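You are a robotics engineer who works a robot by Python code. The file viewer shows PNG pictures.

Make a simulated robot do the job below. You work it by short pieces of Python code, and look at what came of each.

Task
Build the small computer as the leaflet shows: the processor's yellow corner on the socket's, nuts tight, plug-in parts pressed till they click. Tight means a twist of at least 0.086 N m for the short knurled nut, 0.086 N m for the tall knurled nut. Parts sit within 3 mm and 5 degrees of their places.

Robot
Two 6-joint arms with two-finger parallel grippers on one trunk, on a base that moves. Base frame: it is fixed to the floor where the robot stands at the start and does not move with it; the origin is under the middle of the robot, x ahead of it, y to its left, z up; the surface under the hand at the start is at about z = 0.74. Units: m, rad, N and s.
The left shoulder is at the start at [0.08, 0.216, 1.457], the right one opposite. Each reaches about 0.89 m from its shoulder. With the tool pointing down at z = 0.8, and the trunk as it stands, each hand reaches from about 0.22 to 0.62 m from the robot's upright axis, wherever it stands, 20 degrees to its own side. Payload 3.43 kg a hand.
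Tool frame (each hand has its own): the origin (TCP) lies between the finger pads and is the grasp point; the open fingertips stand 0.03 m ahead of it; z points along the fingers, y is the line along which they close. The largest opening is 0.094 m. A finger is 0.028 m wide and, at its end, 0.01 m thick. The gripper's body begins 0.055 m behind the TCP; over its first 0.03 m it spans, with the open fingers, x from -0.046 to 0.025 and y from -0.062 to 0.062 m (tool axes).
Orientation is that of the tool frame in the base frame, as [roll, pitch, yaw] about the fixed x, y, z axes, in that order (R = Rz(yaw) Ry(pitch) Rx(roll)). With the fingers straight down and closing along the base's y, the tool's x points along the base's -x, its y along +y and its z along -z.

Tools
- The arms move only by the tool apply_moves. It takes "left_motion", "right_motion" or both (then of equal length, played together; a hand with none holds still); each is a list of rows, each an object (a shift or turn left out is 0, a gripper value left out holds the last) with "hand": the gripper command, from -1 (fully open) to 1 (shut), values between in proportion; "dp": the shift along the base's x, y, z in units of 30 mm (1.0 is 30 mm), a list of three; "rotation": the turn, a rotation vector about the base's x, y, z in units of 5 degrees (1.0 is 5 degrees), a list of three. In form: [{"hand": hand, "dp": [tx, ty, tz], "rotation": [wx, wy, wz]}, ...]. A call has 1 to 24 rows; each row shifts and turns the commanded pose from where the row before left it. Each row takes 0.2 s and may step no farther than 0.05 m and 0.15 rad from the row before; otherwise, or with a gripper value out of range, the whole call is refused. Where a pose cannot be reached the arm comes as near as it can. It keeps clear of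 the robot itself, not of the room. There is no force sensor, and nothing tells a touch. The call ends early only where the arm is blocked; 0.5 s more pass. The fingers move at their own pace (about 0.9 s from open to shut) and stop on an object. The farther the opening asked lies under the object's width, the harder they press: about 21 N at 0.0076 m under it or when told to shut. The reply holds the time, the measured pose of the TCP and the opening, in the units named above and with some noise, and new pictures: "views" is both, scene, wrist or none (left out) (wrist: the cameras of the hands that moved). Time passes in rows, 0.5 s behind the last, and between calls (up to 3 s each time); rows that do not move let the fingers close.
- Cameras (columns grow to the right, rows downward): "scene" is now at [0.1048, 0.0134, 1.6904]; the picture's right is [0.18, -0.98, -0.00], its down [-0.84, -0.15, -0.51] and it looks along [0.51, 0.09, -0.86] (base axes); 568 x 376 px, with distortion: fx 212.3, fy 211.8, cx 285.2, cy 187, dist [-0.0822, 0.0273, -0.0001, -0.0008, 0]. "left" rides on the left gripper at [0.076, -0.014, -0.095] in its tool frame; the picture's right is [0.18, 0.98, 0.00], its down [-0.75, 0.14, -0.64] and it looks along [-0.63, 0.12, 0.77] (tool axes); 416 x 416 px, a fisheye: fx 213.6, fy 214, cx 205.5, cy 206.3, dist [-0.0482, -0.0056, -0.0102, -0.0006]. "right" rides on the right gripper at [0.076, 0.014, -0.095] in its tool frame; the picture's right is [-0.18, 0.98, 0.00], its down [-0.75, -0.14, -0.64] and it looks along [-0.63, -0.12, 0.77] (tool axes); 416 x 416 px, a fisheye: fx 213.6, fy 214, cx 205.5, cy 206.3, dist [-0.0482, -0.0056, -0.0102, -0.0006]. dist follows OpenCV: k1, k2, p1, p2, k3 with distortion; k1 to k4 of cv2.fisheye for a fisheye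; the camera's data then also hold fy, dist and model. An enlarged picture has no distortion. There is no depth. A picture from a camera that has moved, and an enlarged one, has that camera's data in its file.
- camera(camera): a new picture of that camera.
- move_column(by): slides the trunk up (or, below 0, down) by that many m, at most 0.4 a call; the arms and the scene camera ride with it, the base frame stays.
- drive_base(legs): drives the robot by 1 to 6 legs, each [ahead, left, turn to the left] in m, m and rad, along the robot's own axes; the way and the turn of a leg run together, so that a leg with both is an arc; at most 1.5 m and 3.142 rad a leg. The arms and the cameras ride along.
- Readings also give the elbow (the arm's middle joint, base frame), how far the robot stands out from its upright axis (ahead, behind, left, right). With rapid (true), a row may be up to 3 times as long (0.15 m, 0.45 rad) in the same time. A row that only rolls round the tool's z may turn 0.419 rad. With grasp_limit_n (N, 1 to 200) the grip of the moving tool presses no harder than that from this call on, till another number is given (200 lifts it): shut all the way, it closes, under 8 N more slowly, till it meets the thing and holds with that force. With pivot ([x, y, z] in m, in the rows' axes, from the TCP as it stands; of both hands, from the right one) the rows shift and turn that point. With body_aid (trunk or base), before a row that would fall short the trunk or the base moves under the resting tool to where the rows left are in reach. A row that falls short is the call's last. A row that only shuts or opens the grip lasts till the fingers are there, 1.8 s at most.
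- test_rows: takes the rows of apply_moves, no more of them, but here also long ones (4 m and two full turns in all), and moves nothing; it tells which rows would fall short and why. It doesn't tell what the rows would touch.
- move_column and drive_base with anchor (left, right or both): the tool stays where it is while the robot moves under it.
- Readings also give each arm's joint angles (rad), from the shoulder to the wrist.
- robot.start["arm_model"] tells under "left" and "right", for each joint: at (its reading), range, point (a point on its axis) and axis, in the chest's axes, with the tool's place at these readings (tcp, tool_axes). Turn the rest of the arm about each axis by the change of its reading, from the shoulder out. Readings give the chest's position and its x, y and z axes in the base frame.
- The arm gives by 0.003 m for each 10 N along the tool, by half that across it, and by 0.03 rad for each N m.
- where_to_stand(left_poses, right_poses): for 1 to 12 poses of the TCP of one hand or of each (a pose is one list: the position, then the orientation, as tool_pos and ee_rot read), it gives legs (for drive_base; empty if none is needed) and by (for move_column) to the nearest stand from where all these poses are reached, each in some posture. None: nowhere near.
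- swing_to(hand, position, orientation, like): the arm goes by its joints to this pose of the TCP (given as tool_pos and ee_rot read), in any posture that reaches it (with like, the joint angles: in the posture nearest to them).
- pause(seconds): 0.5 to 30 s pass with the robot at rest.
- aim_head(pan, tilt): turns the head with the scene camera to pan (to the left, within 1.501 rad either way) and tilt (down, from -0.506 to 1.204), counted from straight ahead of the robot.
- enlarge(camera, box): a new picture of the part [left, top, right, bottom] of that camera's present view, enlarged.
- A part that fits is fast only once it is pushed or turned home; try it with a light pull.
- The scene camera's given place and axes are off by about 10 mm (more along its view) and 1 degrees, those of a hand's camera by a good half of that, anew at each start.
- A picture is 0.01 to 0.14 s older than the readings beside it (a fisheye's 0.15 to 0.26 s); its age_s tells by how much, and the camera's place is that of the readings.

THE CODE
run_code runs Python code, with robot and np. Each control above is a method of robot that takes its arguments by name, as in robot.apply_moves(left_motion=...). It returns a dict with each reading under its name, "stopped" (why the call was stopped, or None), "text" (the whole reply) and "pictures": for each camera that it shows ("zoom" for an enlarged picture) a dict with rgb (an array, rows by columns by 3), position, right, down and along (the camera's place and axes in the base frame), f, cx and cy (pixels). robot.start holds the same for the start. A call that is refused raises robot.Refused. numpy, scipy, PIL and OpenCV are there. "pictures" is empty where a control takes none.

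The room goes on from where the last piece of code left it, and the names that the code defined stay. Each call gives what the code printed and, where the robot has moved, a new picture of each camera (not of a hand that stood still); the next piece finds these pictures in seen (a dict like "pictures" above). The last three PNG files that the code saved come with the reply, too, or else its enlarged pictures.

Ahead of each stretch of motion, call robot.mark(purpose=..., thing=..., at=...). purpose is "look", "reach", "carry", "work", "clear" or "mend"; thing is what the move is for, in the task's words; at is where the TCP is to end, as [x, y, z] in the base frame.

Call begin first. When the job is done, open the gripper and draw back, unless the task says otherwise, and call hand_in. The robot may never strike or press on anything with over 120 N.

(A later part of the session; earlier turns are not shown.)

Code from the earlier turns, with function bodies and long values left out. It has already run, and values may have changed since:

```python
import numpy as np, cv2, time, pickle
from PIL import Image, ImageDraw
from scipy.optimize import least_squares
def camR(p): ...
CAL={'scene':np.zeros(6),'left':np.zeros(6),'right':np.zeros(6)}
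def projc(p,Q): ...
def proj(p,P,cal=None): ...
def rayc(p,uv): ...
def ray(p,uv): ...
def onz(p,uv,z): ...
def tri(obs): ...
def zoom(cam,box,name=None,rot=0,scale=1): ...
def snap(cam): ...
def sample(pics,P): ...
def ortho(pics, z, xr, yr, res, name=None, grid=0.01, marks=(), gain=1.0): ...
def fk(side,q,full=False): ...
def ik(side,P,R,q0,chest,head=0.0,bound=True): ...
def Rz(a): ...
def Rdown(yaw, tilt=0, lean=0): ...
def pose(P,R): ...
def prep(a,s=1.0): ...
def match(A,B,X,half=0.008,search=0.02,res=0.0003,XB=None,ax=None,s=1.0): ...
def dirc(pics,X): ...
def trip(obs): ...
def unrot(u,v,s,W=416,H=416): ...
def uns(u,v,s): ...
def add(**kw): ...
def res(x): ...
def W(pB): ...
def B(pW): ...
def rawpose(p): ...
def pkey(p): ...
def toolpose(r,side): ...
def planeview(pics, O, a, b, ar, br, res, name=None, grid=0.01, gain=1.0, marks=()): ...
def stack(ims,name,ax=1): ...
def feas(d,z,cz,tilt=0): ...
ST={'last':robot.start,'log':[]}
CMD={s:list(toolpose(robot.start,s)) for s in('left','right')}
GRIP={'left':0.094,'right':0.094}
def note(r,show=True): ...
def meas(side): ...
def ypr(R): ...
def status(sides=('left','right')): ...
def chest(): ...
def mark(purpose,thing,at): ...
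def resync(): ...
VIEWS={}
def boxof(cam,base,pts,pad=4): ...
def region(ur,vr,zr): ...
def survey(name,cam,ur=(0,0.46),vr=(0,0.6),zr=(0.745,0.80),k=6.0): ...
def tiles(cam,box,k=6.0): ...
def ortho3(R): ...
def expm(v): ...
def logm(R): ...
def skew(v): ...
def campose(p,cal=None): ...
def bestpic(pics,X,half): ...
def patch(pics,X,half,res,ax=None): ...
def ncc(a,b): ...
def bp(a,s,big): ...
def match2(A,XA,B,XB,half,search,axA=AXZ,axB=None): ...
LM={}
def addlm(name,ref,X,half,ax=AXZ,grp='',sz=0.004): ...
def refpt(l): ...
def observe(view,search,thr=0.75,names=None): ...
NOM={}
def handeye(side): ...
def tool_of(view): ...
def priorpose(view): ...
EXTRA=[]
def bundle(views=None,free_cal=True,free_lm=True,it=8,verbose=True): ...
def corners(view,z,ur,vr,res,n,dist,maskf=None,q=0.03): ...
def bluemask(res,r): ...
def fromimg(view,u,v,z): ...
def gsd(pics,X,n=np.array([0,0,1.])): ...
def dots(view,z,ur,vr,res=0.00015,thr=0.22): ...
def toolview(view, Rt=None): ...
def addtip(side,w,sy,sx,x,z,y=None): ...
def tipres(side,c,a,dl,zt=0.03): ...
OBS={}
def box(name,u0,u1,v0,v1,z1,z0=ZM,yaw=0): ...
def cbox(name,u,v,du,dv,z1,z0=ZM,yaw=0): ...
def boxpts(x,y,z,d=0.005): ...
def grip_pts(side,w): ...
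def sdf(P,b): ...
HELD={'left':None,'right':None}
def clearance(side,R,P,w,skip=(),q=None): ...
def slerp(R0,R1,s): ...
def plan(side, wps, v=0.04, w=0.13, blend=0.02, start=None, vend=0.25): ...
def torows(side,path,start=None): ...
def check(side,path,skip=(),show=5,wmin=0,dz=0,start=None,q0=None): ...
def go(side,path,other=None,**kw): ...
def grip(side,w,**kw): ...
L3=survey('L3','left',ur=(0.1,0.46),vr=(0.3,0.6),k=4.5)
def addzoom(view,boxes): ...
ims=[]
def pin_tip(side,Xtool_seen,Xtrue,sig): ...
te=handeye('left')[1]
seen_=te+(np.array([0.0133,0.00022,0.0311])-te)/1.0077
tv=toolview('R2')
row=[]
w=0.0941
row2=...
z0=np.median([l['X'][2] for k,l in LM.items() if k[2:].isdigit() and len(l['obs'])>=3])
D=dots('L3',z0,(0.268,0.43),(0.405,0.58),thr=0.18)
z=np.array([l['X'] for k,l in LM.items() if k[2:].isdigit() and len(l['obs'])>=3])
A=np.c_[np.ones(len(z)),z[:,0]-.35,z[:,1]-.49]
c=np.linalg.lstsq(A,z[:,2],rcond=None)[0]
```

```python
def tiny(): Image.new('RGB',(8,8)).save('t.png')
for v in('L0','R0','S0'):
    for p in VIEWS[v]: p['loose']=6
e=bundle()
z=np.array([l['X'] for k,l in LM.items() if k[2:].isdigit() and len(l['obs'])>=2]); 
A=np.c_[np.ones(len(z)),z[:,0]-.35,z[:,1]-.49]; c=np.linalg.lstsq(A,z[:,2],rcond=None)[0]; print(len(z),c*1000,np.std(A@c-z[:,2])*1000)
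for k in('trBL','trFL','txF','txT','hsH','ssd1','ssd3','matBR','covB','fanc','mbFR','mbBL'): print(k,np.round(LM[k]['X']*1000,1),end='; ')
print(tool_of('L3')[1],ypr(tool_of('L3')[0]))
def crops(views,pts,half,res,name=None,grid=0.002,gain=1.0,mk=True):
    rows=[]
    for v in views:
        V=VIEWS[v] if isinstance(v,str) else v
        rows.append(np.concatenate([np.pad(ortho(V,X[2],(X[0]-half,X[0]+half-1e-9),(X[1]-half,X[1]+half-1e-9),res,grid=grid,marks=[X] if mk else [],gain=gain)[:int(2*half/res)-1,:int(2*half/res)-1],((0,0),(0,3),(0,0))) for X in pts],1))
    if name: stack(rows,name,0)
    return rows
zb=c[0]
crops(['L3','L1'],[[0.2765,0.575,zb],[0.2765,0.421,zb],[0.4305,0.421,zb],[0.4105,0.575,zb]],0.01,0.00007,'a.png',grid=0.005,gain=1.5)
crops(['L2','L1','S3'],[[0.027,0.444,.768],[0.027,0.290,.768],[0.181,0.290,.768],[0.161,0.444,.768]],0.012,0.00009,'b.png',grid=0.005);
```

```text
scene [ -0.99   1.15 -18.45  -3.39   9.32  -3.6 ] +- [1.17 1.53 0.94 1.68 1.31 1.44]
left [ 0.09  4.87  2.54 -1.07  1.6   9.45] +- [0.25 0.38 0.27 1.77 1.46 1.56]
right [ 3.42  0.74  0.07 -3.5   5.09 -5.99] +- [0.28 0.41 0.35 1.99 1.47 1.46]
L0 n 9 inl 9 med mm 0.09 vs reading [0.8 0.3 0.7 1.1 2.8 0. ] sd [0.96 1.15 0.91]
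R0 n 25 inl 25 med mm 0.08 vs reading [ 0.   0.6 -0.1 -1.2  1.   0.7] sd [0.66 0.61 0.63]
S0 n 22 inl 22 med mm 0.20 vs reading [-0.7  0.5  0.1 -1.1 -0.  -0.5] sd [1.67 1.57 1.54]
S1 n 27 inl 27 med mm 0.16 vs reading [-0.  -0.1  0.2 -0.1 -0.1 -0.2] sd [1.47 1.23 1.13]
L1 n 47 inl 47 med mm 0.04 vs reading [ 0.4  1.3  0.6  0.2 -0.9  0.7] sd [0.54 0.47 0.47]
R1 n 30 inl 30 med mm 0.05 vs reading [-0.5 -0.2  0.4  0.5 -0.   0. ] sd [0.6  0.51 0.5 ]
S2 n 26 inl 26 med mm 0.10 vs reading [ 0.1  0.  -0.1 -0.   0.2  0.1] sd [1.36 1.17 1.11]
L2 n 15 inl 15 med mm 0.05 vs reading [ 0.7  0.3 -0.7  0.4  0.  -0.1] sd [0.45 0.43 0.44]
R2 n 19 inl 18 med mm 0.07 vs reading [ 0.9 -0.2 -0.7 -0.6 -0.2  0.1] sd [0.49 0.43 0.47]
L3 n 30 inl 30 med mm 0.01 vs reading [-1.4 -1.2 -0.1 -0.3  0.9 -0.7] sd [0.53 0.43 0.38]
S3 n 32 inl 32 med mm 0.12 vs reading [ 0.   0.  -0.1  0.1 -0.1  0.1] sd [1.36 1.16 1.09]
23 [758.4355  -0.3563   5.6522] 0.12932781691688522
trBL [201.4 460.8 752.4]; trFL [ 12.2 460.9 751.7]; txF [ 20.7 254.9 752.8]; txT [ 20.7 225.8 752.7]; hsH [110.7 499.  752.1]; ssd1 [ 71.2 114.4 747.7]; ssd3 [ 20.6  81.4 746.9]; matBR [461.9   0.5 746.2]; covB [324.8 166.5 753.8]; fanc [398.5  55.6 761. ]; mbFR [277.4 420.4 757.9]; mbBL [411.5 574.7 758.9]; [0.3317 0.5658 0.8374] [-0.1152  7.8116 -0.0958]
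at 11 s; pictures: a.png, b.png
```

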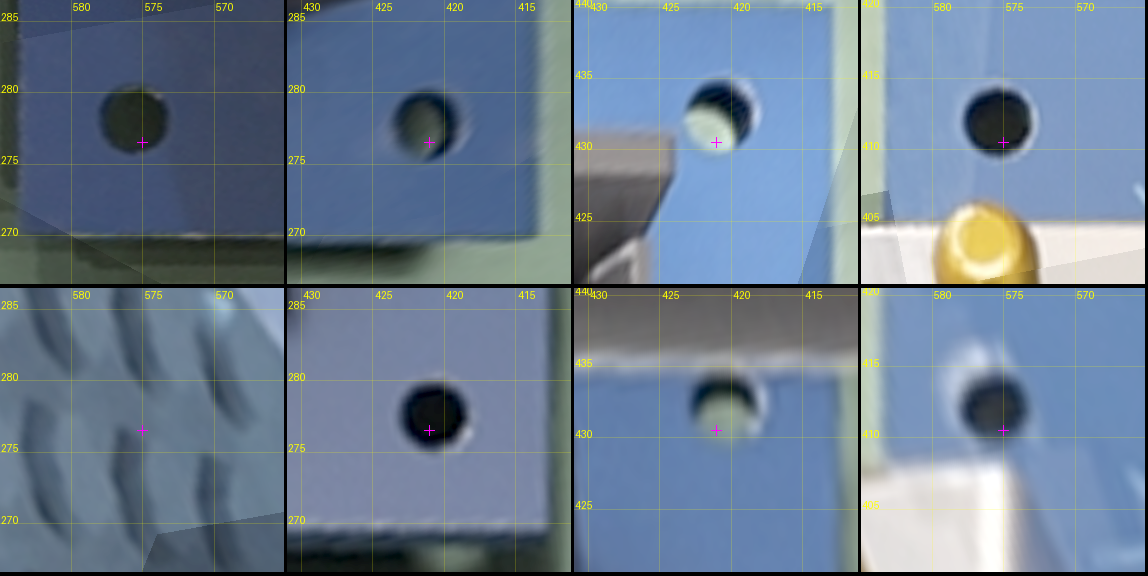

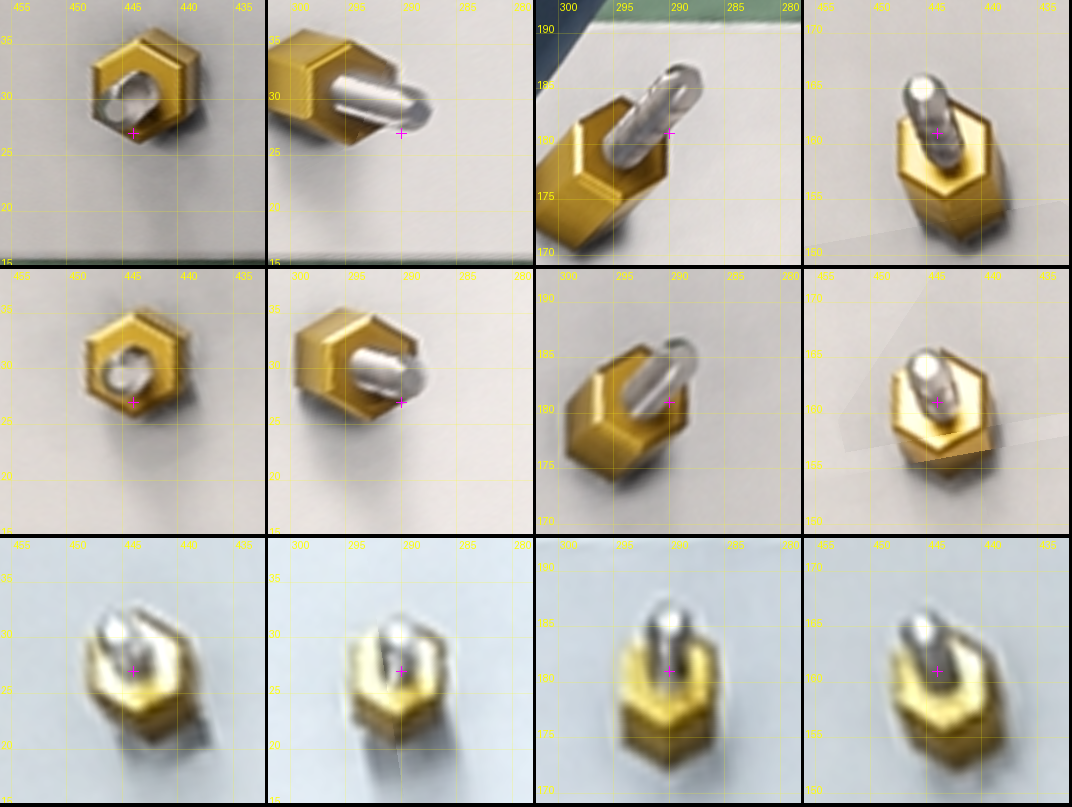

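```python
src=open('lib8.py').read()
src=src[src.index('def bundle('):src.index('def corners(')]
src=src.replace("        dx=-np.linalg.solve(H,g)","""        if free_lm:
            for grp in LEVEL:
                ks=[k for k in lms if LM[k]['grp']==grp or k in LEVEL[grp]]
                if len(ks)>1:
                    idx=np.array([li[k]+2 for k in ks]); J=(np.eye(len(ks))-1/len(ks))/1e-4; acc(idx,J,J@np.array([LM[k]['X'][2] for k in ks]))
        dx=-np.linalg.solve(H,g)""")
open('lib11.py','w').write(src); exec(src)
for k in('mbtri',): LM[k]['grp']='sock'
LEVEL={'mb':[],'tray':['trBL','trFL','txF','txO','txT','trBR','trFR'],'fan':['fanc','fan1','fan2','fan3','fan4'],'psu':['psu1','psu2','psu3'],'cov':['covB','covF']}
e=bundle()
for k in('trBL','trFL','txF','txT','hsH','ssd1','ssd3','matBR','covB','fanc','mbFR','mbBL'): print(k,np.round(LM[k]['X']*1000,1),end='; ')
print(tool_of('L3')[1],ypr(tool_of('L3')[0]))
ims=[ortho(VIEWS[v],0.7855,(0.305,0.39),(0.545,0.595),0.00014,grid=0.005) for v in('L3','L1','S3')]
stack(ims,'a.png')
```

```text
scene [ -1.23   1.16 -18.16  -3.36   9.73  -3.59] +- [1.01 1.02 0.93 1.07 1.08 1.25]
left [ 0.2   4.84  2.54 -1.2   0.88  9.02] +- [0.22 0.31 0.27 1.04 1.24 1.27]
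right [ 3.51  0.87  0.03 -2.96  4.59 -6.28] +- [0.25 0.37 0.32 1.39 1.29 1.32]
L0 n 9 inl 9 med mm 0.10 vs reading [1.2 0.1 0.9 1.7 4.  0.1] sd [0.9  1.17 0.72]
R0 n 25 inl 25 med mm 0.10 vs reading [-0.1  0.5 -0.2 -0.6  0.1  0.8] sd [0.59 0.53 0.45]
S0 n 22 inl 22 med mm 0.20 vs reading [-0.8  0.6  0.1 -1.1 -0.1 -0.4] sd [1.22 1.4  1.37]
S1 n 27 inl 27 med mm 0.15 vs reading [-0.  -0.1  0.2 -0.  -0.1 -0.2] sd [1.01 1.06 1.02]
L1 n 47 inl 47 med mm 0.07 vs reading [ 0.3  1.3  0.5  0.2 -1.1  0.7] sd [0.44 0.44 0.37]
R1 n 30 inl 30 med mm 0.06 vs reading [-0.5 -0.1  0.4  0.4 -0.1 -0.1] sd [0.54 0.45 0.45]
S2 n 26 inl 26 med mm 0.15 vs reading [ 0.  -0.  -0.1 -0.   0.2  0.1] sd [0.94 1.01 0.97]
L2 n 15 inl 15 med mm 0.12 vs reading [ 0.7  0.2 -0.8  0.7 -0.2 -0.2] sd [0.43 0.43 0.31]
R2 n 19 inl 18 med mm 0.08 vs reading [ 0.9 -0.2 -0.6 -0.5 -0.1  0.2] sd [0.48 0.41 0.38]
L3 n 30 inl 30 med mm 0.01 vs reading [-1.4 -1.2  0.  -0.5  1.3 -0.7] sd [0.52 0.42 0.32]
S3 n 32 inl 32 med mm 0.12 vs reading [ 0.   0.  -0.1  0.1 -0.1  0.1] sd [0.93 1.01 0.96]
trBL [201.4 460.6 752.5]; trFL [ 12.3 460.5 752.4]; txF [ 20.8 254.8 752.6]; txT [ 20.8 225.8 752.6]; hsH [110.7 498.8 752.2]; ssd1 [ 71.2 114.3 748. ]; ssd3 [ 20.6  81.4 747.2]; matBR [461.7   0.5 746.6]; covB [324.6 166.4 754.2]; fanc [398.5  55.6 760.9]; mbFR [277.2 420.2 758.3]; mbBL [411.9 574.7 758.5]; [0.3316 0.5657 0.8375] [-0.1114  7.788  -0.1117]
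at 11 s; pictures: a.png
```

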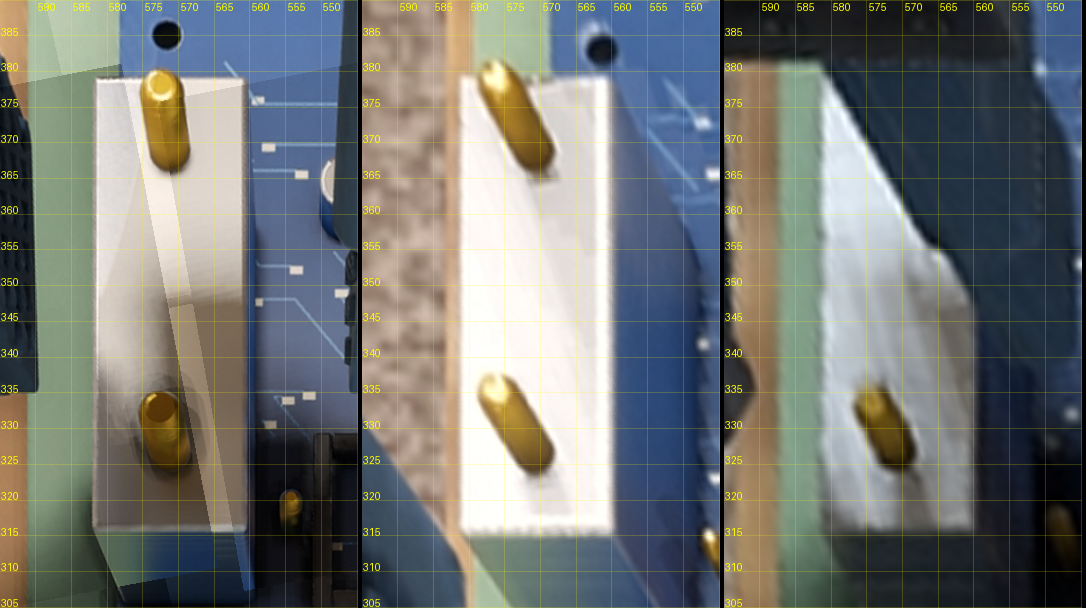

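```python
def rebase(view):
    s=VIEWS[view][0]['cam']; R,P=tool_of(view); Rc,Pc=CMD[s]
    print('rebase',s,'P',np.round(P*1000,1),'ypr',np.round(ypr(R),2),'shift mm',np.round((P-Pc)*1000,1),'deg',np.round(np.degrees(logm(R@Rc.T)),2)); CMD[s]=[R,P]
rebase('L3')
box('mb',0.270,0.440,0.413,0.583,0.7585); box('io',0.3155,0.379,0.560,0.5812,0.7855); cbox('hsstudL',0.381,0.546,0.009,0.009,0.78); cbox('pinL',0.328,0.554,0.003,0.003,0.769)
Rg=Rdown(-0.1,7.8); tip=np.array([0.350,0.5706,0.7665]); Pg=tip-Rg[:,2]*0.03
p=plan('left',[dict(P=Pg+[-0.003,0,0.022],R=Rg),dict(P=Pg)],v=0.015)
check('left',p)
mark('reach','main board',Pg)
go('left',p); grip('left',0.0)
L4=survey('L4','left',ur=(0.2,0.46),vr=(0.3,0.6),k=4.5)
tiny()
print(ST['last']['text'])
```

```text
rebase left P [331.6 565.7 837.5] ypr [-0.11  7.79 -0.11] shift mm [-2.2  0.2 -0.2] deg [-0.11  0.21 -0.13]
rows 5 unreached [] q end [ 0.13  0.61  0.    0.92  0.02 -1.39 -0.13] min q4 0.92 min q6 -1.54
 clear: ['f-/pinL 6.0@4', 'f-/mb 6.1@4', 'f+/io 6.8@2', 'f-/io 7.4@4', 'f+/mb 8.3@4']
NOTE ["left joints allow a turn about the tool's z of: [2.793, -3.142]"]
left P=[347.3 570.7 796.5] ypr=[-0.03  7.79 -0.03] w=35.5 | meas-cmd mm [1.3 0.1 0.3] deg [-0.03  0.01  0.07] | q=[ 0.13  0.61  0.    0.91  0.02 -1.39 -0.13]
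NOTE ["left joints allow a turn about the tool's z of: [2.793, -3.142]"]
left P=[349.  570.3 795.9] ypr=[-0.03  7.79 -0.03] w=21.9 | meas-cmd mm [ 3.1 -0.3 -0.3] deg [-0.03  0.01  0.07] | q=[ 0.13  0.61  0.    0.92  0.02 -1.39 -0.13]
time: 13.8
left_tool_pos: [0.8932, 0.3057, 0.7959]
left_ee_rot: [-3.141, 0.136, 3.005]
left_gripper_width: 0.0219
left_joint angles: [0.127, 0.609, 0.0, 0.916, 0.019, -1.391, -0.133]
left_elbow: [0.548, 0.312, 1.0522]
right_tool_pos: [0.794, -0.1934, 0.9106]
right_ee_rot: [-3.141, -0.001, 3.008]
right_gripper_width: 0.0941
right_joint angles: [0.012, 0.593, 0.0, 1.312, 0.0, -1.906, -0.012]
right_elbow: [0.485, -0.1469, 1.0473]
left joints allow a turn about the tool's z of: [2.793, -3.142]
trunk travel left (down, up): [-0.658, 0.182]
robot x, y, heading: [0.2034, 0.11, -0.13]
stands out: [0.695, 0.356, 0.355, 0.35]
chest position: [0.2019, 0.112, 1.3264]
chest axes: [[0.9909, -0.1345, -0.0004], [0.1345, 0.9909, 0.0], [0.0004, 0.0, 1.0]]
head pan, tilt: [0.178, 1.03]
at 14 s; pictures: scene, left, t.png
```

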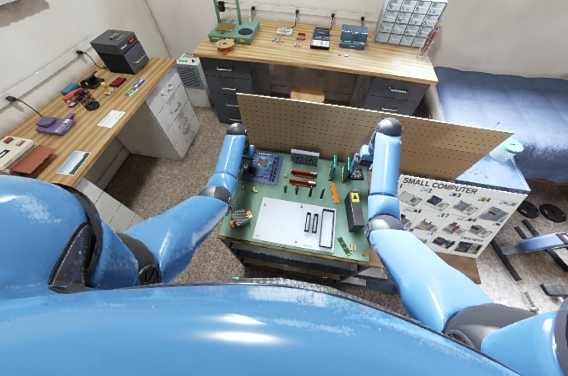

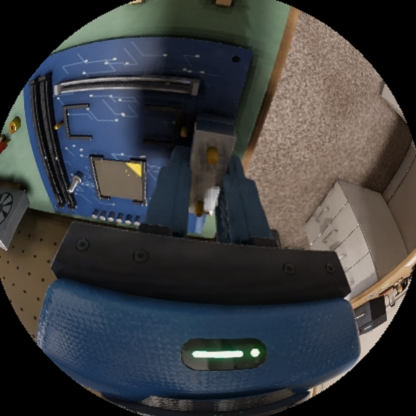

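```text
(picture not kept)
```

```python
lib=r'''
def app(T,X): return np.asarray(X,float)@T[0].T+T[1]
def mul(A,B_): return A[0]@B_[0],A[0]@B_[1]+A[1]
def inv(T): return T[0].T,-T[0].T@T[1]
I4=(np.eye(3),np.zeros(3))
def locate(pics,names,T,searches=(0.004,0.0015,0.0008),thr=0.66,model=None,verbose=True,prior=(0.01,0.1)):
    model=model or LM; Rc,tc=campose(pics[0]); C=np.mean([model[k]['X'] for k in names],0); T0=T
    for s_ in searches:
        ob=[]
        for k in names:
            l=model[k]; XA=l['XA'] if 'XA' in l else refpt(l); ax=l['ax']
            Y,sc,g=match2(VIEWS[l['ref']],XA,pics,app(T,l['X']),l['half'],s_,l.get('axA',ax),(T[0]@ax[0],T[0]@ax[1]))
            if sc>thr: d=Y-tc; ob.append((l['X'],d/np.linalg.norm(d),(0.12*g+5e-5)*(1+6*(1-sc)),k))
        if len(ob)<4: print('locate: only',len(ob)); return T
        X=np.array([o[0] for o in ob]); D=np.array([o[1] for o in ob]); sg=np.array([o[2] for o in ob])
        def mk(x): R=expm(x[3:])@T0[0]; return R,app(T0,C)+x[:3]-R@C
        def f(x): return np.r_[(np.cross(app(mk(x),X)-tc,D)/sg[:,None]).ravel(),x[:3]/prior[0],x[3:]/prior[1]]
        x0=np.r_[app(T,C)-app(T0,C),logm(T[0]@T0[0].T)]
        s=least_squares(f,x0,loss='soft_l1',x_scale=[1e-3]*3+[1e-2]*3); s=least_squares(f,s.x,loss='cauchy',f_scale=2,x_scale=[1e-3]*3+[1e-2]*3); T=mk(s.x)
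    er=np.linalg.norm(np.cross(app(T,X)-tc,D),axis=1); sd=np.sqrt(np.diag(np.linalg.inv(s.jac.T@s.jac)))
    if verbose: print('locate n',len(ob),'inl',int((er<3*sg).sum()),'med %.2f'%(np.median(er)*1000),'moved mm',np.round(s.x[:3]*1000,2),'deg',np.round(np.degrees(s.x[3:]),2),'sd',np.round(sd[:3]*1000,2),np.round(np.degrees(sd[3:]),2))
    return T
def go(side,path,other=None,**kw):
    paths={side:list(path)}
    if other is not None:
        paths['left' if side=='right' else 'right']=list(other); n=max(map(len,paths.values()))
        for s in paths: paths[s]+=[paths[s][-1]]*(n-len(paths[s]))
    n=len(paths[side]); nc=int(np.ceil(n/24)); cuts=np.linspace(0,n,nc+1).round().astype(int)
    for a,b in zip(cuts[:-1],cuts[1:]):
        r=note(robot.apply_moves(**{s+'_motion':torows(s,p[a:b]) for s,p in paths.items()},**kw))
        for s,p in paths.items(): CMD[s]=[p[b-1][1],p[b-1][0]]; GRIP[s]=p[b-1][2]
        extra=[l for l in r['text'].split('\n') if not any(l.startswith(x) for x in('time','left_','right_','trunk travel','robot x','stands out','chest ','head pan','left joints allow','right joints allow'))]
        if extra: print('NOTE',extra)
        if r.get('stopped'):
            for s in paths: CMD[s]=list(meas(s))
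            break
    status(list(paths)); return r
'''
open('lib12.py','w').write(lib); exec(lib)
HOLES=None
ims=crops(['L3'],[[0.2778,0.5752,.7584],[0.2775,0.4208,.7584],[0.432,0.4205,.7584],[0.4118,0.5752,.7584]],0.005,0.00004,grid=0.001,gain=1.5)
MBN=[k for k in LM if LM[k]['grp']=='mb' and len(LM[k]['obs'])>=2]
TL4=toolview('L4'); Tin=locate(TL4,MBN,inv(tuple(CMD['left'])))
print('tool in board frame',inv(Tin)[1]*1000,ypr(inv(Tin)[0]))
b=planeview(TL4,[0.0135,0,0],[0,0,1],[0,1,0],(0.0,0.04),(0.03,-0.03),0.0001,grid=0.005,gain=1.6)
stack([ims[0],b],'a.png',0)
```

```text
locate n 17 inl 17 med 0.07 moved mm [ 3.65 -0.57 -0.71] deg [-0.14  0.18 -0.  ] sd [0.07 0.09 0.2 ] [0.15 0.11 0.05]
tool in board frame [349.5478 571.2561 795.866 ] [-0.1018  7.9815 -0.1369]
at 14 s; pictures: a.png
```

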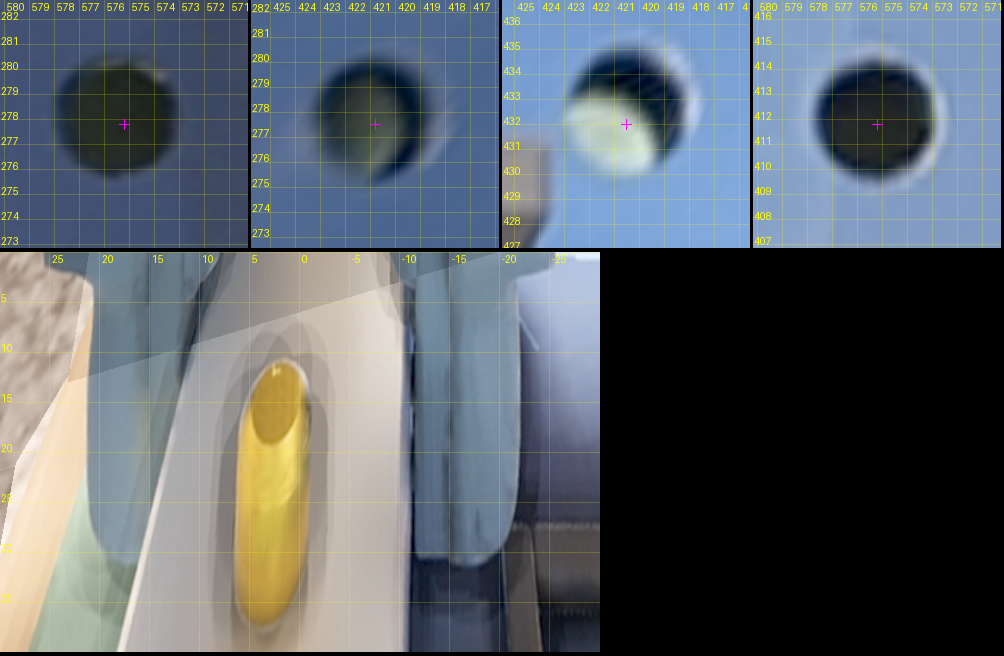

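```python
for k,X in dict(hFL=(277.95,575.55),hFR=(277.6,420.95),hBR=(432.3,420.6),hBL=(411.95,575.35)).items(): addlm(k,'L3',np.r_[X,758.4]/1000,0.004,grp='hole')
for p in L3: p['loose']=5
del VIEWS['L4']
e=bundle()
zb=np.mean([LM[k]['X'][2] for k in MBN])
HOLES={}
for k in('hFL','hFR','hBR','hBL'): LM[k]['X'][2]=zb; LM[k]['X']=refpt(LM[k]); HOLES[k]=LM[k]['X'].copy(); print(k,HOLES[k]*1000)
VIEWS['L4']=L4; TL4=toolview('L4'); del VIEWS['L4']
Tin=locate(TL4,MBN,Tin); print('tool in board frame',inv(Tin)[1]*1000,ypr(inv(Tin)[0]))
CMD['left']=list(inv(Tin))
def settle(path,n=1): return list(path)+[path[-1]]*n
for k in LM:
    if LM[k]['grp'] in('mb','hole','sock'): LM[k]['alive']=False
R,P=CMD['left']
mark('carry','main board',P+[-0.247,-0.130,0.003])
p=settle(plan('left',[dict(P=P+[-0.003,0,0.02],v=0.012),dict(P=P+[-0.02,0,0.048])],v=0.02))
go('left',p)
L5=survey('L5','left',ur=(0.15,0.46),vr=(0.3,0.6),zr=(0.8,0.81),k=4.5)
Tin5=locate(toolview('L5'),MBN,Tin,searches=(0.008,0.003,0.001)); tiny()
Tb=mul(tuple(CMD['left']),Tin5); print('board rot deg',np.degrees(logm(Tb[0])),[np.round((app(Tb,h)-h)*1000,1) for h in HOLES.values()])
```

```text
scene [ -0.57   1.39 -16.8   -3.97   9.46  -4.91] +- [1.07 1.05 1.02 1.12 1.21 1.45]
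left [ 0.12  4.79  2.7  -1.38  1.65  7.72] +- [0.23 0.32 0.28 1.13 1.43 1.48]
right [ 3.5   0.79  0.1  -2.25  5.03 -7.74] +- [0.26 0.37 0.32 1.42 1.42 1.48]
L0 n 9 inl 9 med mm 0.11 vs reading [ 1.1 -0.6  0.7  1.2  4.1 -0.3] sd [0.92 1.2  0.74]
R0 n 25 inl 25 med mm 0.11 vs reading [-0.   0.4 -0.5 -0.2 -0.2  0.8] sd [0.61 0.54 0.47]
S0 n 22 inl 22 med mm 0.19 vs reading [-0.5  0.5  0.  -1.  -0.2 -0.4] sd [1.27 1.49 1.42]
S1 n 27 inl 27 med mm 0.16 vs reading [ 0.  -0.   0.1  0.  -0.1 -0.2] sd [1.06 1.12 1.09]
L1 n 47 inl 47 med mm 0.06 vs reading [-0.1  0.7  0.2 -0.1 -0.4  0.4] sd [0.5  0.47 0.4 ]
R1 n 30 inl 30 med mm 0.06 vs reading [-0.6  0.   0.1  0.4  0.1 -0. ] sd [0.55 0.45 0.46]
S2 n 26 inl 26 med mm 0.14 vs reading [ 0.  -0.  -0.  -0.1  0.2  0.1] sd [0.99 1.08 1.03]
L2 n 15 inl 15 med mm 0.12 vs reading [ 0.2 -0.4 -0.8  0.3  0.2 -0.5] sd [0.49 0.47 0.32]
R2 n 19 inl 18 med mm 0.07 vs reading [ 0.6 -0.2 -0.6 -0.4 -0.   0.2] sd [0.49 0.41 0.38]
L3 n 30 inl 30 med mm 0.01 vs reading [-2.3 -2.   0.2 -0.6  3.8 -1.6] sd [0.69 0.57 0.43]
S3 n 32 inl 32 med mm 0.13 vs reading [-0.   0.  -0.1  0.1 -0.1  0.1] sd [0.98 1.08 1.02]
hFL [276.7366 574.5741 758.6234]
hFR [276.4907 420.1962 758.6234]
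hBR [430.5867 420.2197 758.6234]
hBL [410.1898 574.4117 758.6234]
locate n 17 inl 17 med 0.07 moved mm [-1.33  0.92  0.15] deg [-0.03 -0.1  -0.05] sd [0.07 0.09 0.2 ] [0.15 0.11 0.06]
tool in board frame [348.3376 570.3471 795.7937] [-0.1523  7.8837 -0.1561]
left P=[328.  571.  843.2] ypr=[-0.2   7.85  0.21] w=21.9 | meas-cmd mm [-0.3  0.7 -0.6] deg [0.36 0.03 0.  ] | q=[ 0.13  0.52  0.    1.21  0.02 -1.6  -0.13]
locate n 18 inl 18 med 0.04 moved mm [-0.08 -0.1   0.21] deg [ 0.08 -0.06  0.01] sd [0.05 0.07 0.15] [0.13 0.1  0.05]
board rot deg [-0.0828 -0.0604 -0.0181] [array([-19.9,  -0.1,  47.6]), array([-19.9,  -0.1,  47.8]), array([-19.9,  -0.1,  48. ]), array([-19.9,  -0.1,  47.8])]
at 16 s; pictures: scene, left, t.png
```

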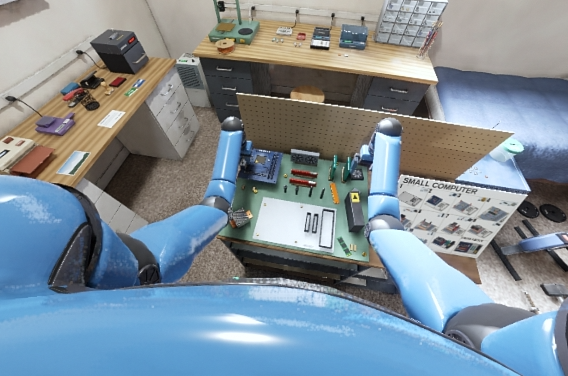

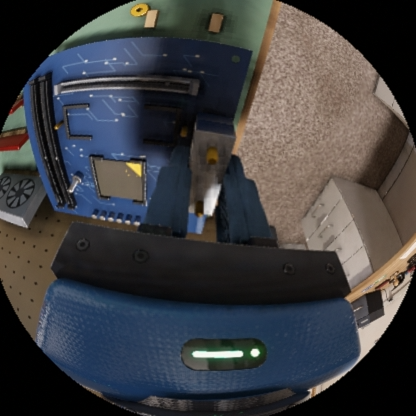

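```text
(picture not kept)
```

```python
S5=survey('S5','scene',ur=(0.2,0.46),vr=(0.35,0.62)); del VIEWS['S5']; del VIEWS['L5']
a=ortho(S5,0.75,(0.24,0.36),(0.38,0.62),0.0002,grid=0.02,gain=1.4)
rows=crops(['L2','L1'],[[0.0295,0.4435,.770],[0.029,0.2895,.770],[0.183,0.2895,.770],[0.1625,0.444,.770]],0.006,0.00004,grid=0.001)
stack([a]+rows,'a.png',0)
```

```text
at 16 s; pictures: a.png
```

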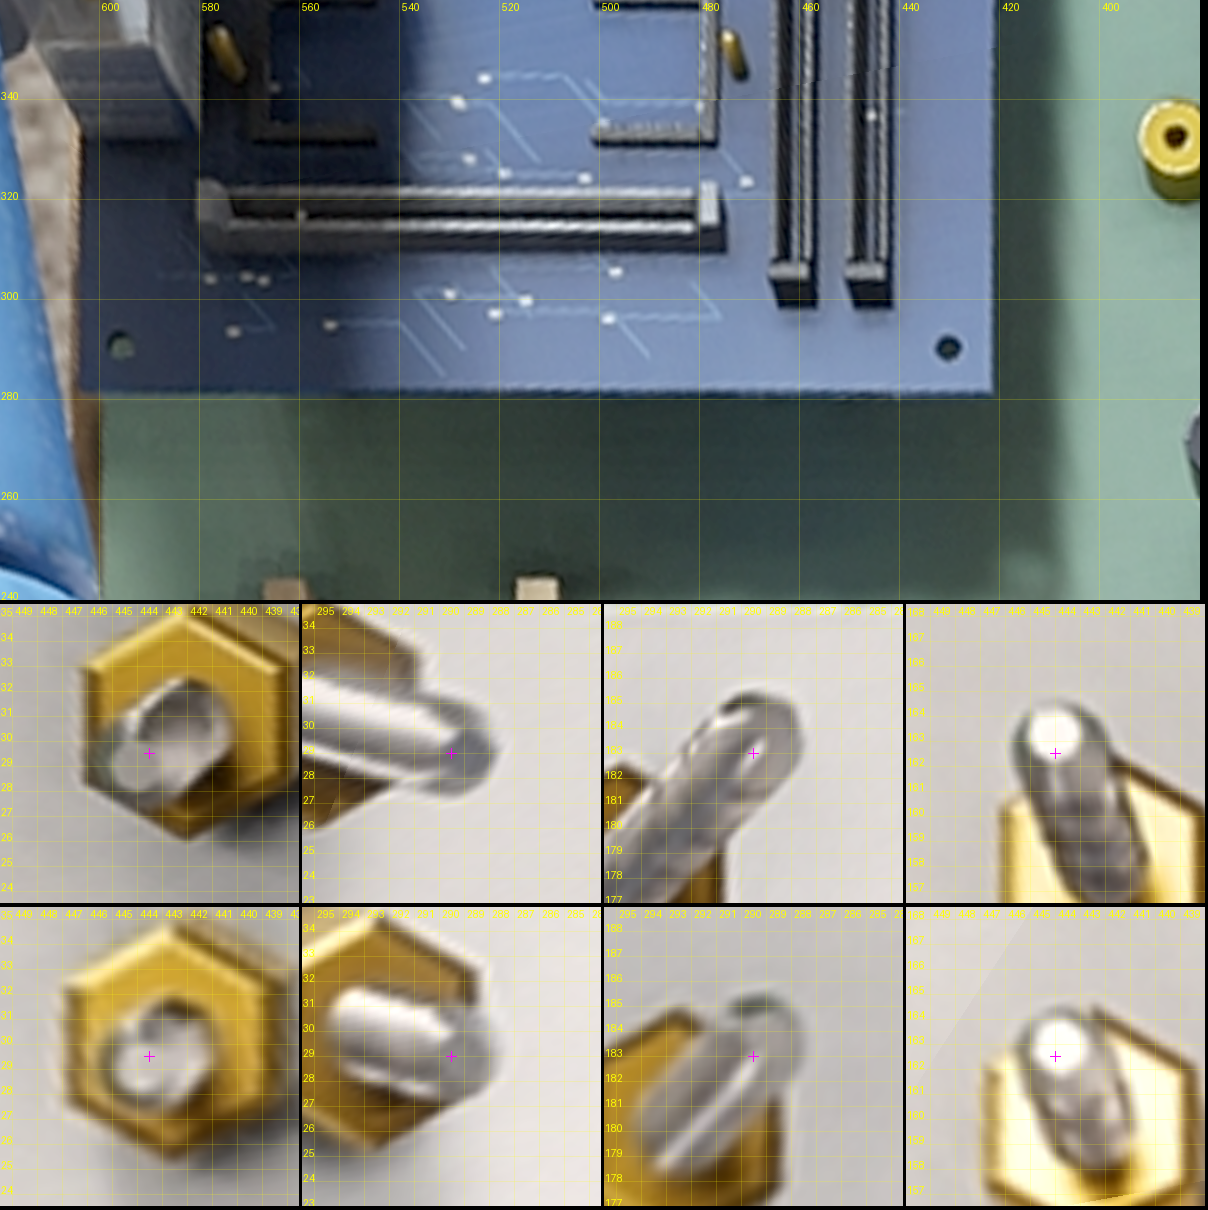

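```python
STUD={'hFL':np.array([.0293,.4437,.771]),'hFR':np.array([.0292,.2896,.771]),'hBR':np.array([.1834,.2895,.771]),'hBL':np.array([.1626,.4439,.771])}
def fit2d(A,Bq):
    A=np.array(A)[:,:2];Bq=np.array(Bq)[:,:2];a=A-A.mean(0);b=Bq-Bq.mean(0)
    th=np.arctan2((a[:,0]*b[:,1]-a[:,1]*b[:,0]).sum(),(a*b).sum()); R=Rz(np.degrees(th)); t=np.r_[Bq.mean(0),0]-R@np.r_[A.mean(0),0]
    print('fit2d yaw %.2f'%np.degrees(th),'res',np.round((np.c_[A,np.zeros(len(A))]@R.T+t)[:,:2]*1000-Bq*1000,2).tolist()); return R,t
TB=fit2d([HOLES[k] for k in STUD],[STUD[k] for k in STUD]); TB[1][2]=0.006
del OBS['mb'],OBS['io'],OBS['hsstudL'],OBS['pinL']
for k in STUD: cbox('stud'+k,*STUD[k][:2],0.004,0.004,0.771)
HELD['left']=app(Tin5,np.vstack([boxpts((0.2686,0.4386),(0.412,0.5825),(0.7565,0.7586))]+[boxpts((h[0]-0.008,h[0]+0.008),(h[1]-0.008,h[1]+0.008),(0.7465,0.7565)) for h in HOLES.values()]))
Rt,Pt=mul(TB,inv(Tin5))
Rt=expm(np.radians([-0.36,0,0]))@Rt
R,P=CMD['left']
p=settle(plan('left',[dict(P=P+[-0.10,-0.012,0.014],b=0.08),dict(P=Pt+[0,0,0.05],R=Rt,b=0.03),dict(P=Pt+[0,0,0.0145],v=0.014)],v=0.035))
check('left',p,skip=['stud'+k for k in STUD]); print(Pt,ypr(Rt))
mark('carry','main board',Pt)
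go('left',p)
L6=survey('L6','left',ur=(-0.02,0.2),vr=(0.15,0.6),zr=(0.75,0.79),k=4.5); S6=survey('S6','scene')
for s_ in(0.003,0.0012):
    print(observe('L6',s_),observe('S6',s_)); e=bundle(verbose=2 if s_<0.002 else 0)
Tb6=locate(L6,MBN,mul(tool_of('L6'),Tin5)); print('rot',np.degrees(logm(Tb6[0])))
for k in STUD: print(k,np.round((app(Tb6,HOLES[k])-STUD[k])*1000,2))
ortho(L6,0.765,(-0.01,0.2),(0.2,0.58),0.00033,'a.png',grid=0.02);
```

```text
fit2d yaw 0.07 res [[-0.04, 0.11], [0.01, -0.17], [-0.09, 0.15], [0.11, -0.08]]
rows 13 unreached [] q end [-0.19 -0.12  0.    1.99 -0.02 -1.73  0.19] min q4 1.29 min q6 -1.85
 clear: ['held/tallR 13.3@6', 'held/tallL 14.0@5', 'held/tray 14.9@11', 'held/hs 18.4@6', 'held/frames 19.1@11']
[0.1008 0.4397 0.8021] [-0.0225  7.8234 -0.436 ]
left P=[100.7 440.1 817.4] ypr=[ 0.09  7.85 -0.09] w=21.9 | meas-cmd mm [-0.1  0.4  0.8] deg [ 0.34 -0.03  0.16] | q=[-0.19 -0.12  0.    2.   -0.02 -1.74  0.19]
3 22
3 22
scene [ -0.64   1.61 -16.89  -3.83   9.46  -4.8 ] +- [1.01 1.01 0.96 1.08 1.16 1.35]
left [ 0.08  4.85  2.62 -1.73  1.86  7.77] +- [0.23 0.32 0.28 1.11 1.37 1.42]
right [ 3.49  0.75  0.12 -2.37  5.13 -7.66] +- [0.25 0.37 0.32 1.41 1.38 1.4 ]
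L6 n 3 inl 3 med mm 0.03 vs reading [ 0.2 -0.2  0.9  0.1 -0.4  0.1] sd [0.48 0.44 0.41]
S6 n 22 inl 22 med mm 0.15 vs reading [ 0.  -0.2  0.   0.4  0.1 -0. ] sd [0.95 1.03 0.98]
locate n 18 inl 18 med 0.02 moved mm [ 0.05 -0.13  0.11] deg [ 0.07 -0.05  0.03] sd [0.07 0.08 0.15] [0.14 0.1  0.05]
rot [ 0.0869 -0.1184  0.2354]
hFL [-1.06  0.98 10.69]
hFR [-0.57  0.7  10.45]
hBR [-0.68  1.45 10.77]
hBL [-0.91  1.16 10.96]
at 19 s; pictures: scene, left, a.png
```

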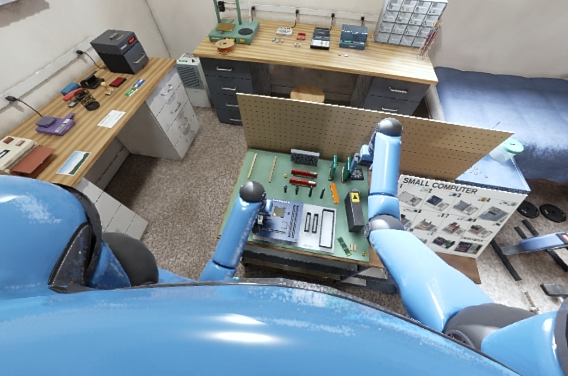

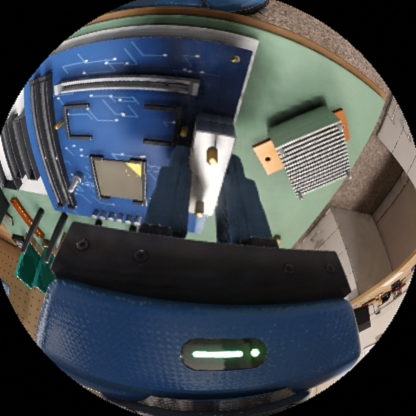

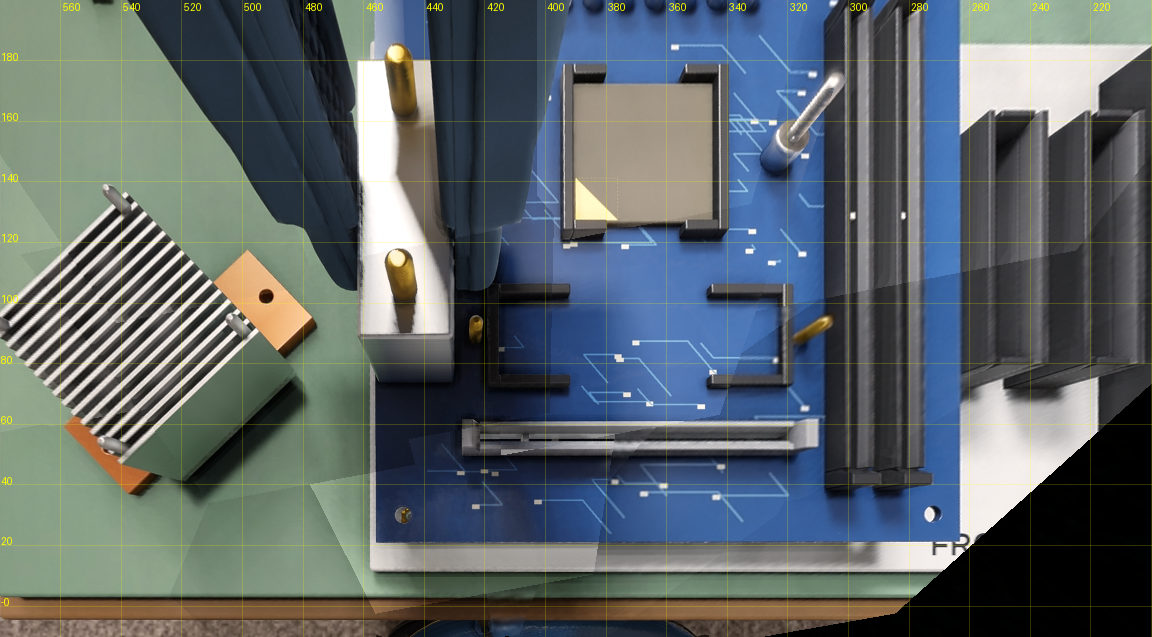

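```python
addzoom('L6',[boxof('left',L6[-1],[app(Tb6,HOLES['hFL'])],pad=30)])
r1=crops(['L6'],[STUD['hFL']-[0,0,.001],app(Tb6,HOLES['hFL'])],0.006,0.00004,grid=0.001,gain=1.6)
ims=[ortho(VIEWS[v],0.7526,(0.006,0.018),(0.25,0.47),0.00018,grid=0.005) for v in('L6','L2','L1')]
stack(r1+ims,'a.png',0)
def edge(pics,A,Bq,n,w=0.0015,res=0.00005,sign=0,up=np.array([0,0,1.]),blur=0.00012):
    # strongest step across the segment A-B, in n pieces; returns the points found
    A=np.asarray(A,float);Bq=np.asarray(Bq,float);L=np.linalg.norm(Bq-A);d=(Bq-A)/L;nn=np.cross(up,d);out=[]
    for i in range(n):
        c=A+d*L*(i+.5)/n; s=np.arange(-w,w,res); t=np.linspace(-.5,.5,15)*L/n
        P=c+s[None,:,None]*nn+t[:,None,None]*d; p=bestpic(pics,c,max(w,L/n/2)); uv=proj(p,P).astype(np.float32)
        a=cv2.remap(p['rgb'].astype(np.float32),uv[...,0],uv[...,1],cv2.INTER_LINEAR,borderMode=cv2.BORDER_REPLICATE).mean(0)
        g=np.gradient(cv2.GaussianBlur(a[None],(0,0),blur/res)[0],axis=0); m=np.linalg.norm(g,axis=1)
        if sign: m=m*(np.sign(g.sum(1))==sign)
        k=m[3:-3].argmax()+3; lo=k
        while lo>0 and m[lo-1]>.5*m[k]: lo-=1
        hi=k
        while hi<len(m)-1 and m[hi+1]>.5*m[k]: hi+=1
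        out.append(c+nn*(s[lo:hi+1]@m[lo:hi+1])/m[lo:hi+1].sum())
    return np.array(out)
for v in('L6','L2','L1'): print(v,np.round(edge(VIEWS[v],[0.012,0.28,.7526],[0.012,0.455,.7526],7)[:,0]*1000,2))
Ts=locate(S6,MBN+list(HOLES),Tb6,searches=(0.002,0.001),model={k:dict(LM[k],half=0.005) for k in MBN+list(HOLES)},prior=(0.002,0.003))
```

```text
L6 [10.95 10.97 11.01 11.15 10.99 11.09 11.11]
L2 [11.55 11.55 11.5  11.47 11.43 11.49 11.5 ]
L1 [11.4  11.37 11.35 11.34 11.32 11.37 11.4 ]
locate n 17 inl 16 med 0.23 moved mm [-0.22  0.32 -2.48] deg [-0.01  0.06 -0.03] sd [0.46 0.11 1.2 ] [0.16 0.16 0.08]
at 19 s; pictures: a.png
```

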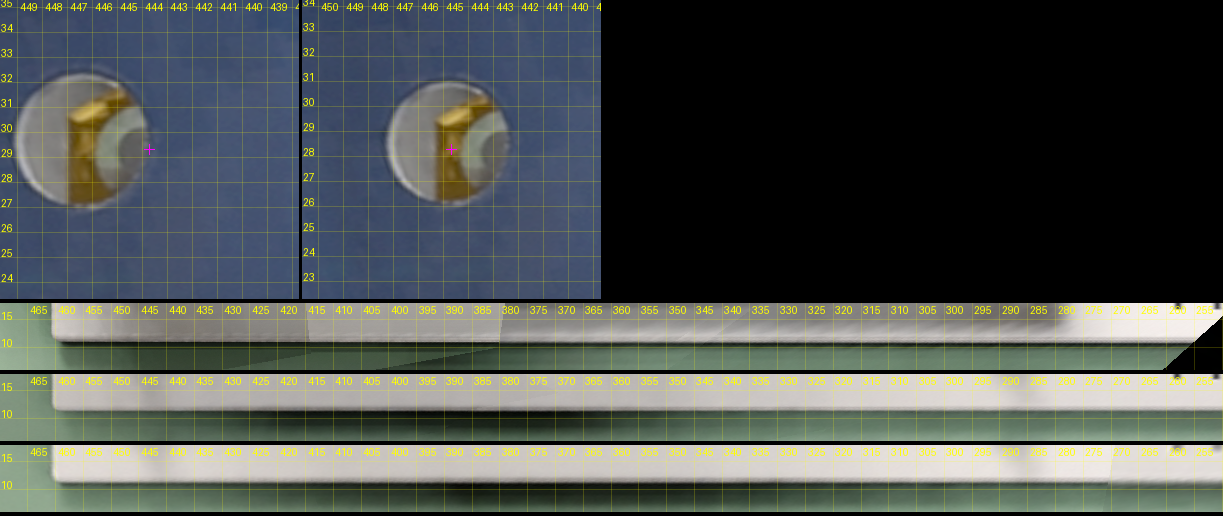

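```python
rebase('L6')
cur=[app(Tb6,HOLES[k]) for k in STUD]
D=fit2d(cur,[STUD[k]-[0.0001,0,0] for k in STUD])
R,P=mul(D,tuple(CMD['left']))
p=settle(plan('left',[dict(P=P+[0,0,-0.004],R=R,v=0.004,b=0.001),dict(P=P+[0,0,-0.0172],v=0.004)]))
go('left',p)
L7=survey('L7','left',ur=(-0.02,0.2),vr=(0.25,0.6),zr=(0.75,0.79),k=4.5)
for s_ in(0.002,0.001):
    print(observe('L7',s_)); e=bundle(verbose=2 if s_<0.002 else 0)
Tb7=locate(L7,MBN,mul(tool_of('L7'),Tin5)); print('rot',np.degrees(logm(Tb7[0])))
for k in STUD: print(k,np.round((app(Tb7,HOLES[k])-STUD[k])*1000,2))
S7=survey('S7','scene',ur=(0,0.2),vr=(0.25,0.5)); del VIEWS['S7']
crops([L7,S7],[app(Tb7,HOLES[k]) for k in STUD],0.012,0.00009,'a.png',grid=0,gain=1.4,mk=False);
```

```text
rebase left P [ 99.7 440.9 819.1] ypr [ 0.06  7.89 -0.06] shift mm [-1.1  1.2  2.5] deg [ 0.38 -0.07  0.13]
fit2d yaw -0.16 res [[-0.04, 0.11], [0.01, -0.17], [-0.09, 0.15], [0.11, -0.08]]
left P=[101.  438.7 801.7] ypr=[ 0.15  7.91 -0.09] w=21.9 | meas-cmd mm [ 0.4 -1.2 -0.2] deg [-0.03 -0.01  0.25] | q=[-0.2  -0.13  0.    1.95 -0.02 -1.68  0.19]
4
4
scene [ -0.58   1.51 -16.55  -3.91   9.6   -4.87] +- [0.99 1.   0.93 1.06 1.14 1.3 ]
left [ 0.11  4.82  2.67 -1.45  1.7   7.8 ] +- [0.22 0.31 0.27 1.07 1.33 1.37]
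right [ 3.51  0.77  0.13 -2.3   5.   -7.76] +- [0.25 0.37 0.32 1.39 1.36 1.36]
S6 n 22 inl 22 med mm 0.17 vs reading [-0.  -0.3 -0.1  0.2 -0.1  0.2] sd [0.93 1.01 0.96]
L7 n 4 inl 4 med mm 0.04 vs reading [-0.5  0.6 -0.6  0.1  0.5 -0.3] sd [0.44 0.41 0.37]
locate n 17 inl 17 med 0.04 moved mm [-0.08  0.13  0.03] deg [0.12 0.02 0.03] sd [0.1 0.1 0.2] [0.15 0.12 0.05]
rot [ 0.1461 -0.0429  0.2668]
hFL [-0.77 -0.12 -7.75]
hFR [-0.2  -0.4  -8.14]
hBR [-0.31  0.45 -8.03]
hBL [-0.62  0.14 -7.65]
at 21 s; pictures: scene, left, a.png
```

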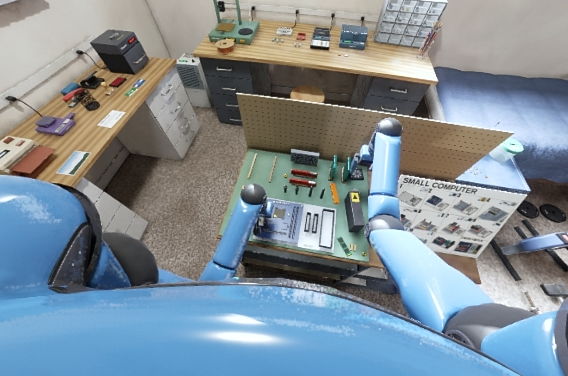

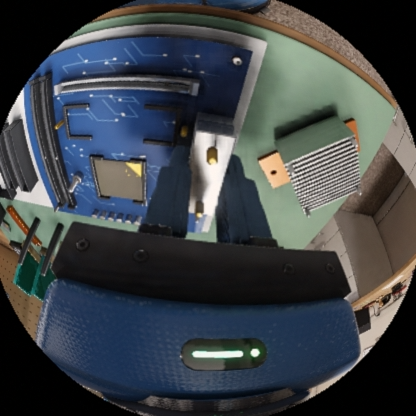

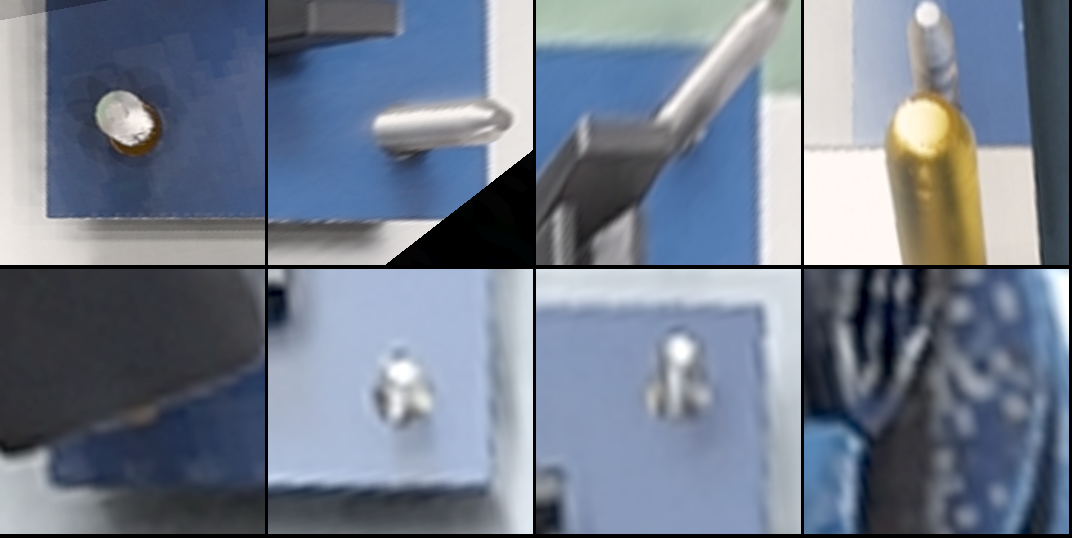

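```python
rows=crops(['L2','L1','L3'],[[0.220,0.499,.757],[0.328,0.383,.757]],0.02,0.00011,grid=0.005,gain=1.3)
a=np.concatenate([r for r in rows],0)
# slot ends in the board's first place
rows2=crops(['L3','L1','R1'],[[0.288,0.434,.7675],[0.297,0.558,.7675]],0.02,0.00011,grid=0.005,gain=1.5)
stack([a,np.concatenate(rows2,0)],'a.png')
for v in('L1','L2','L3','R1'): print(v,campose(VIEWS[v][0])[1])
```

```text
L1 [0.0605 0.4055 1.0844]
L2 [0.0615 0.4053 0.9542]
L3 [0.2477 0.5523 0.9231]
R1 [0.2425 0.0791 1.1362]
at 21 s; pictures: a.png
```

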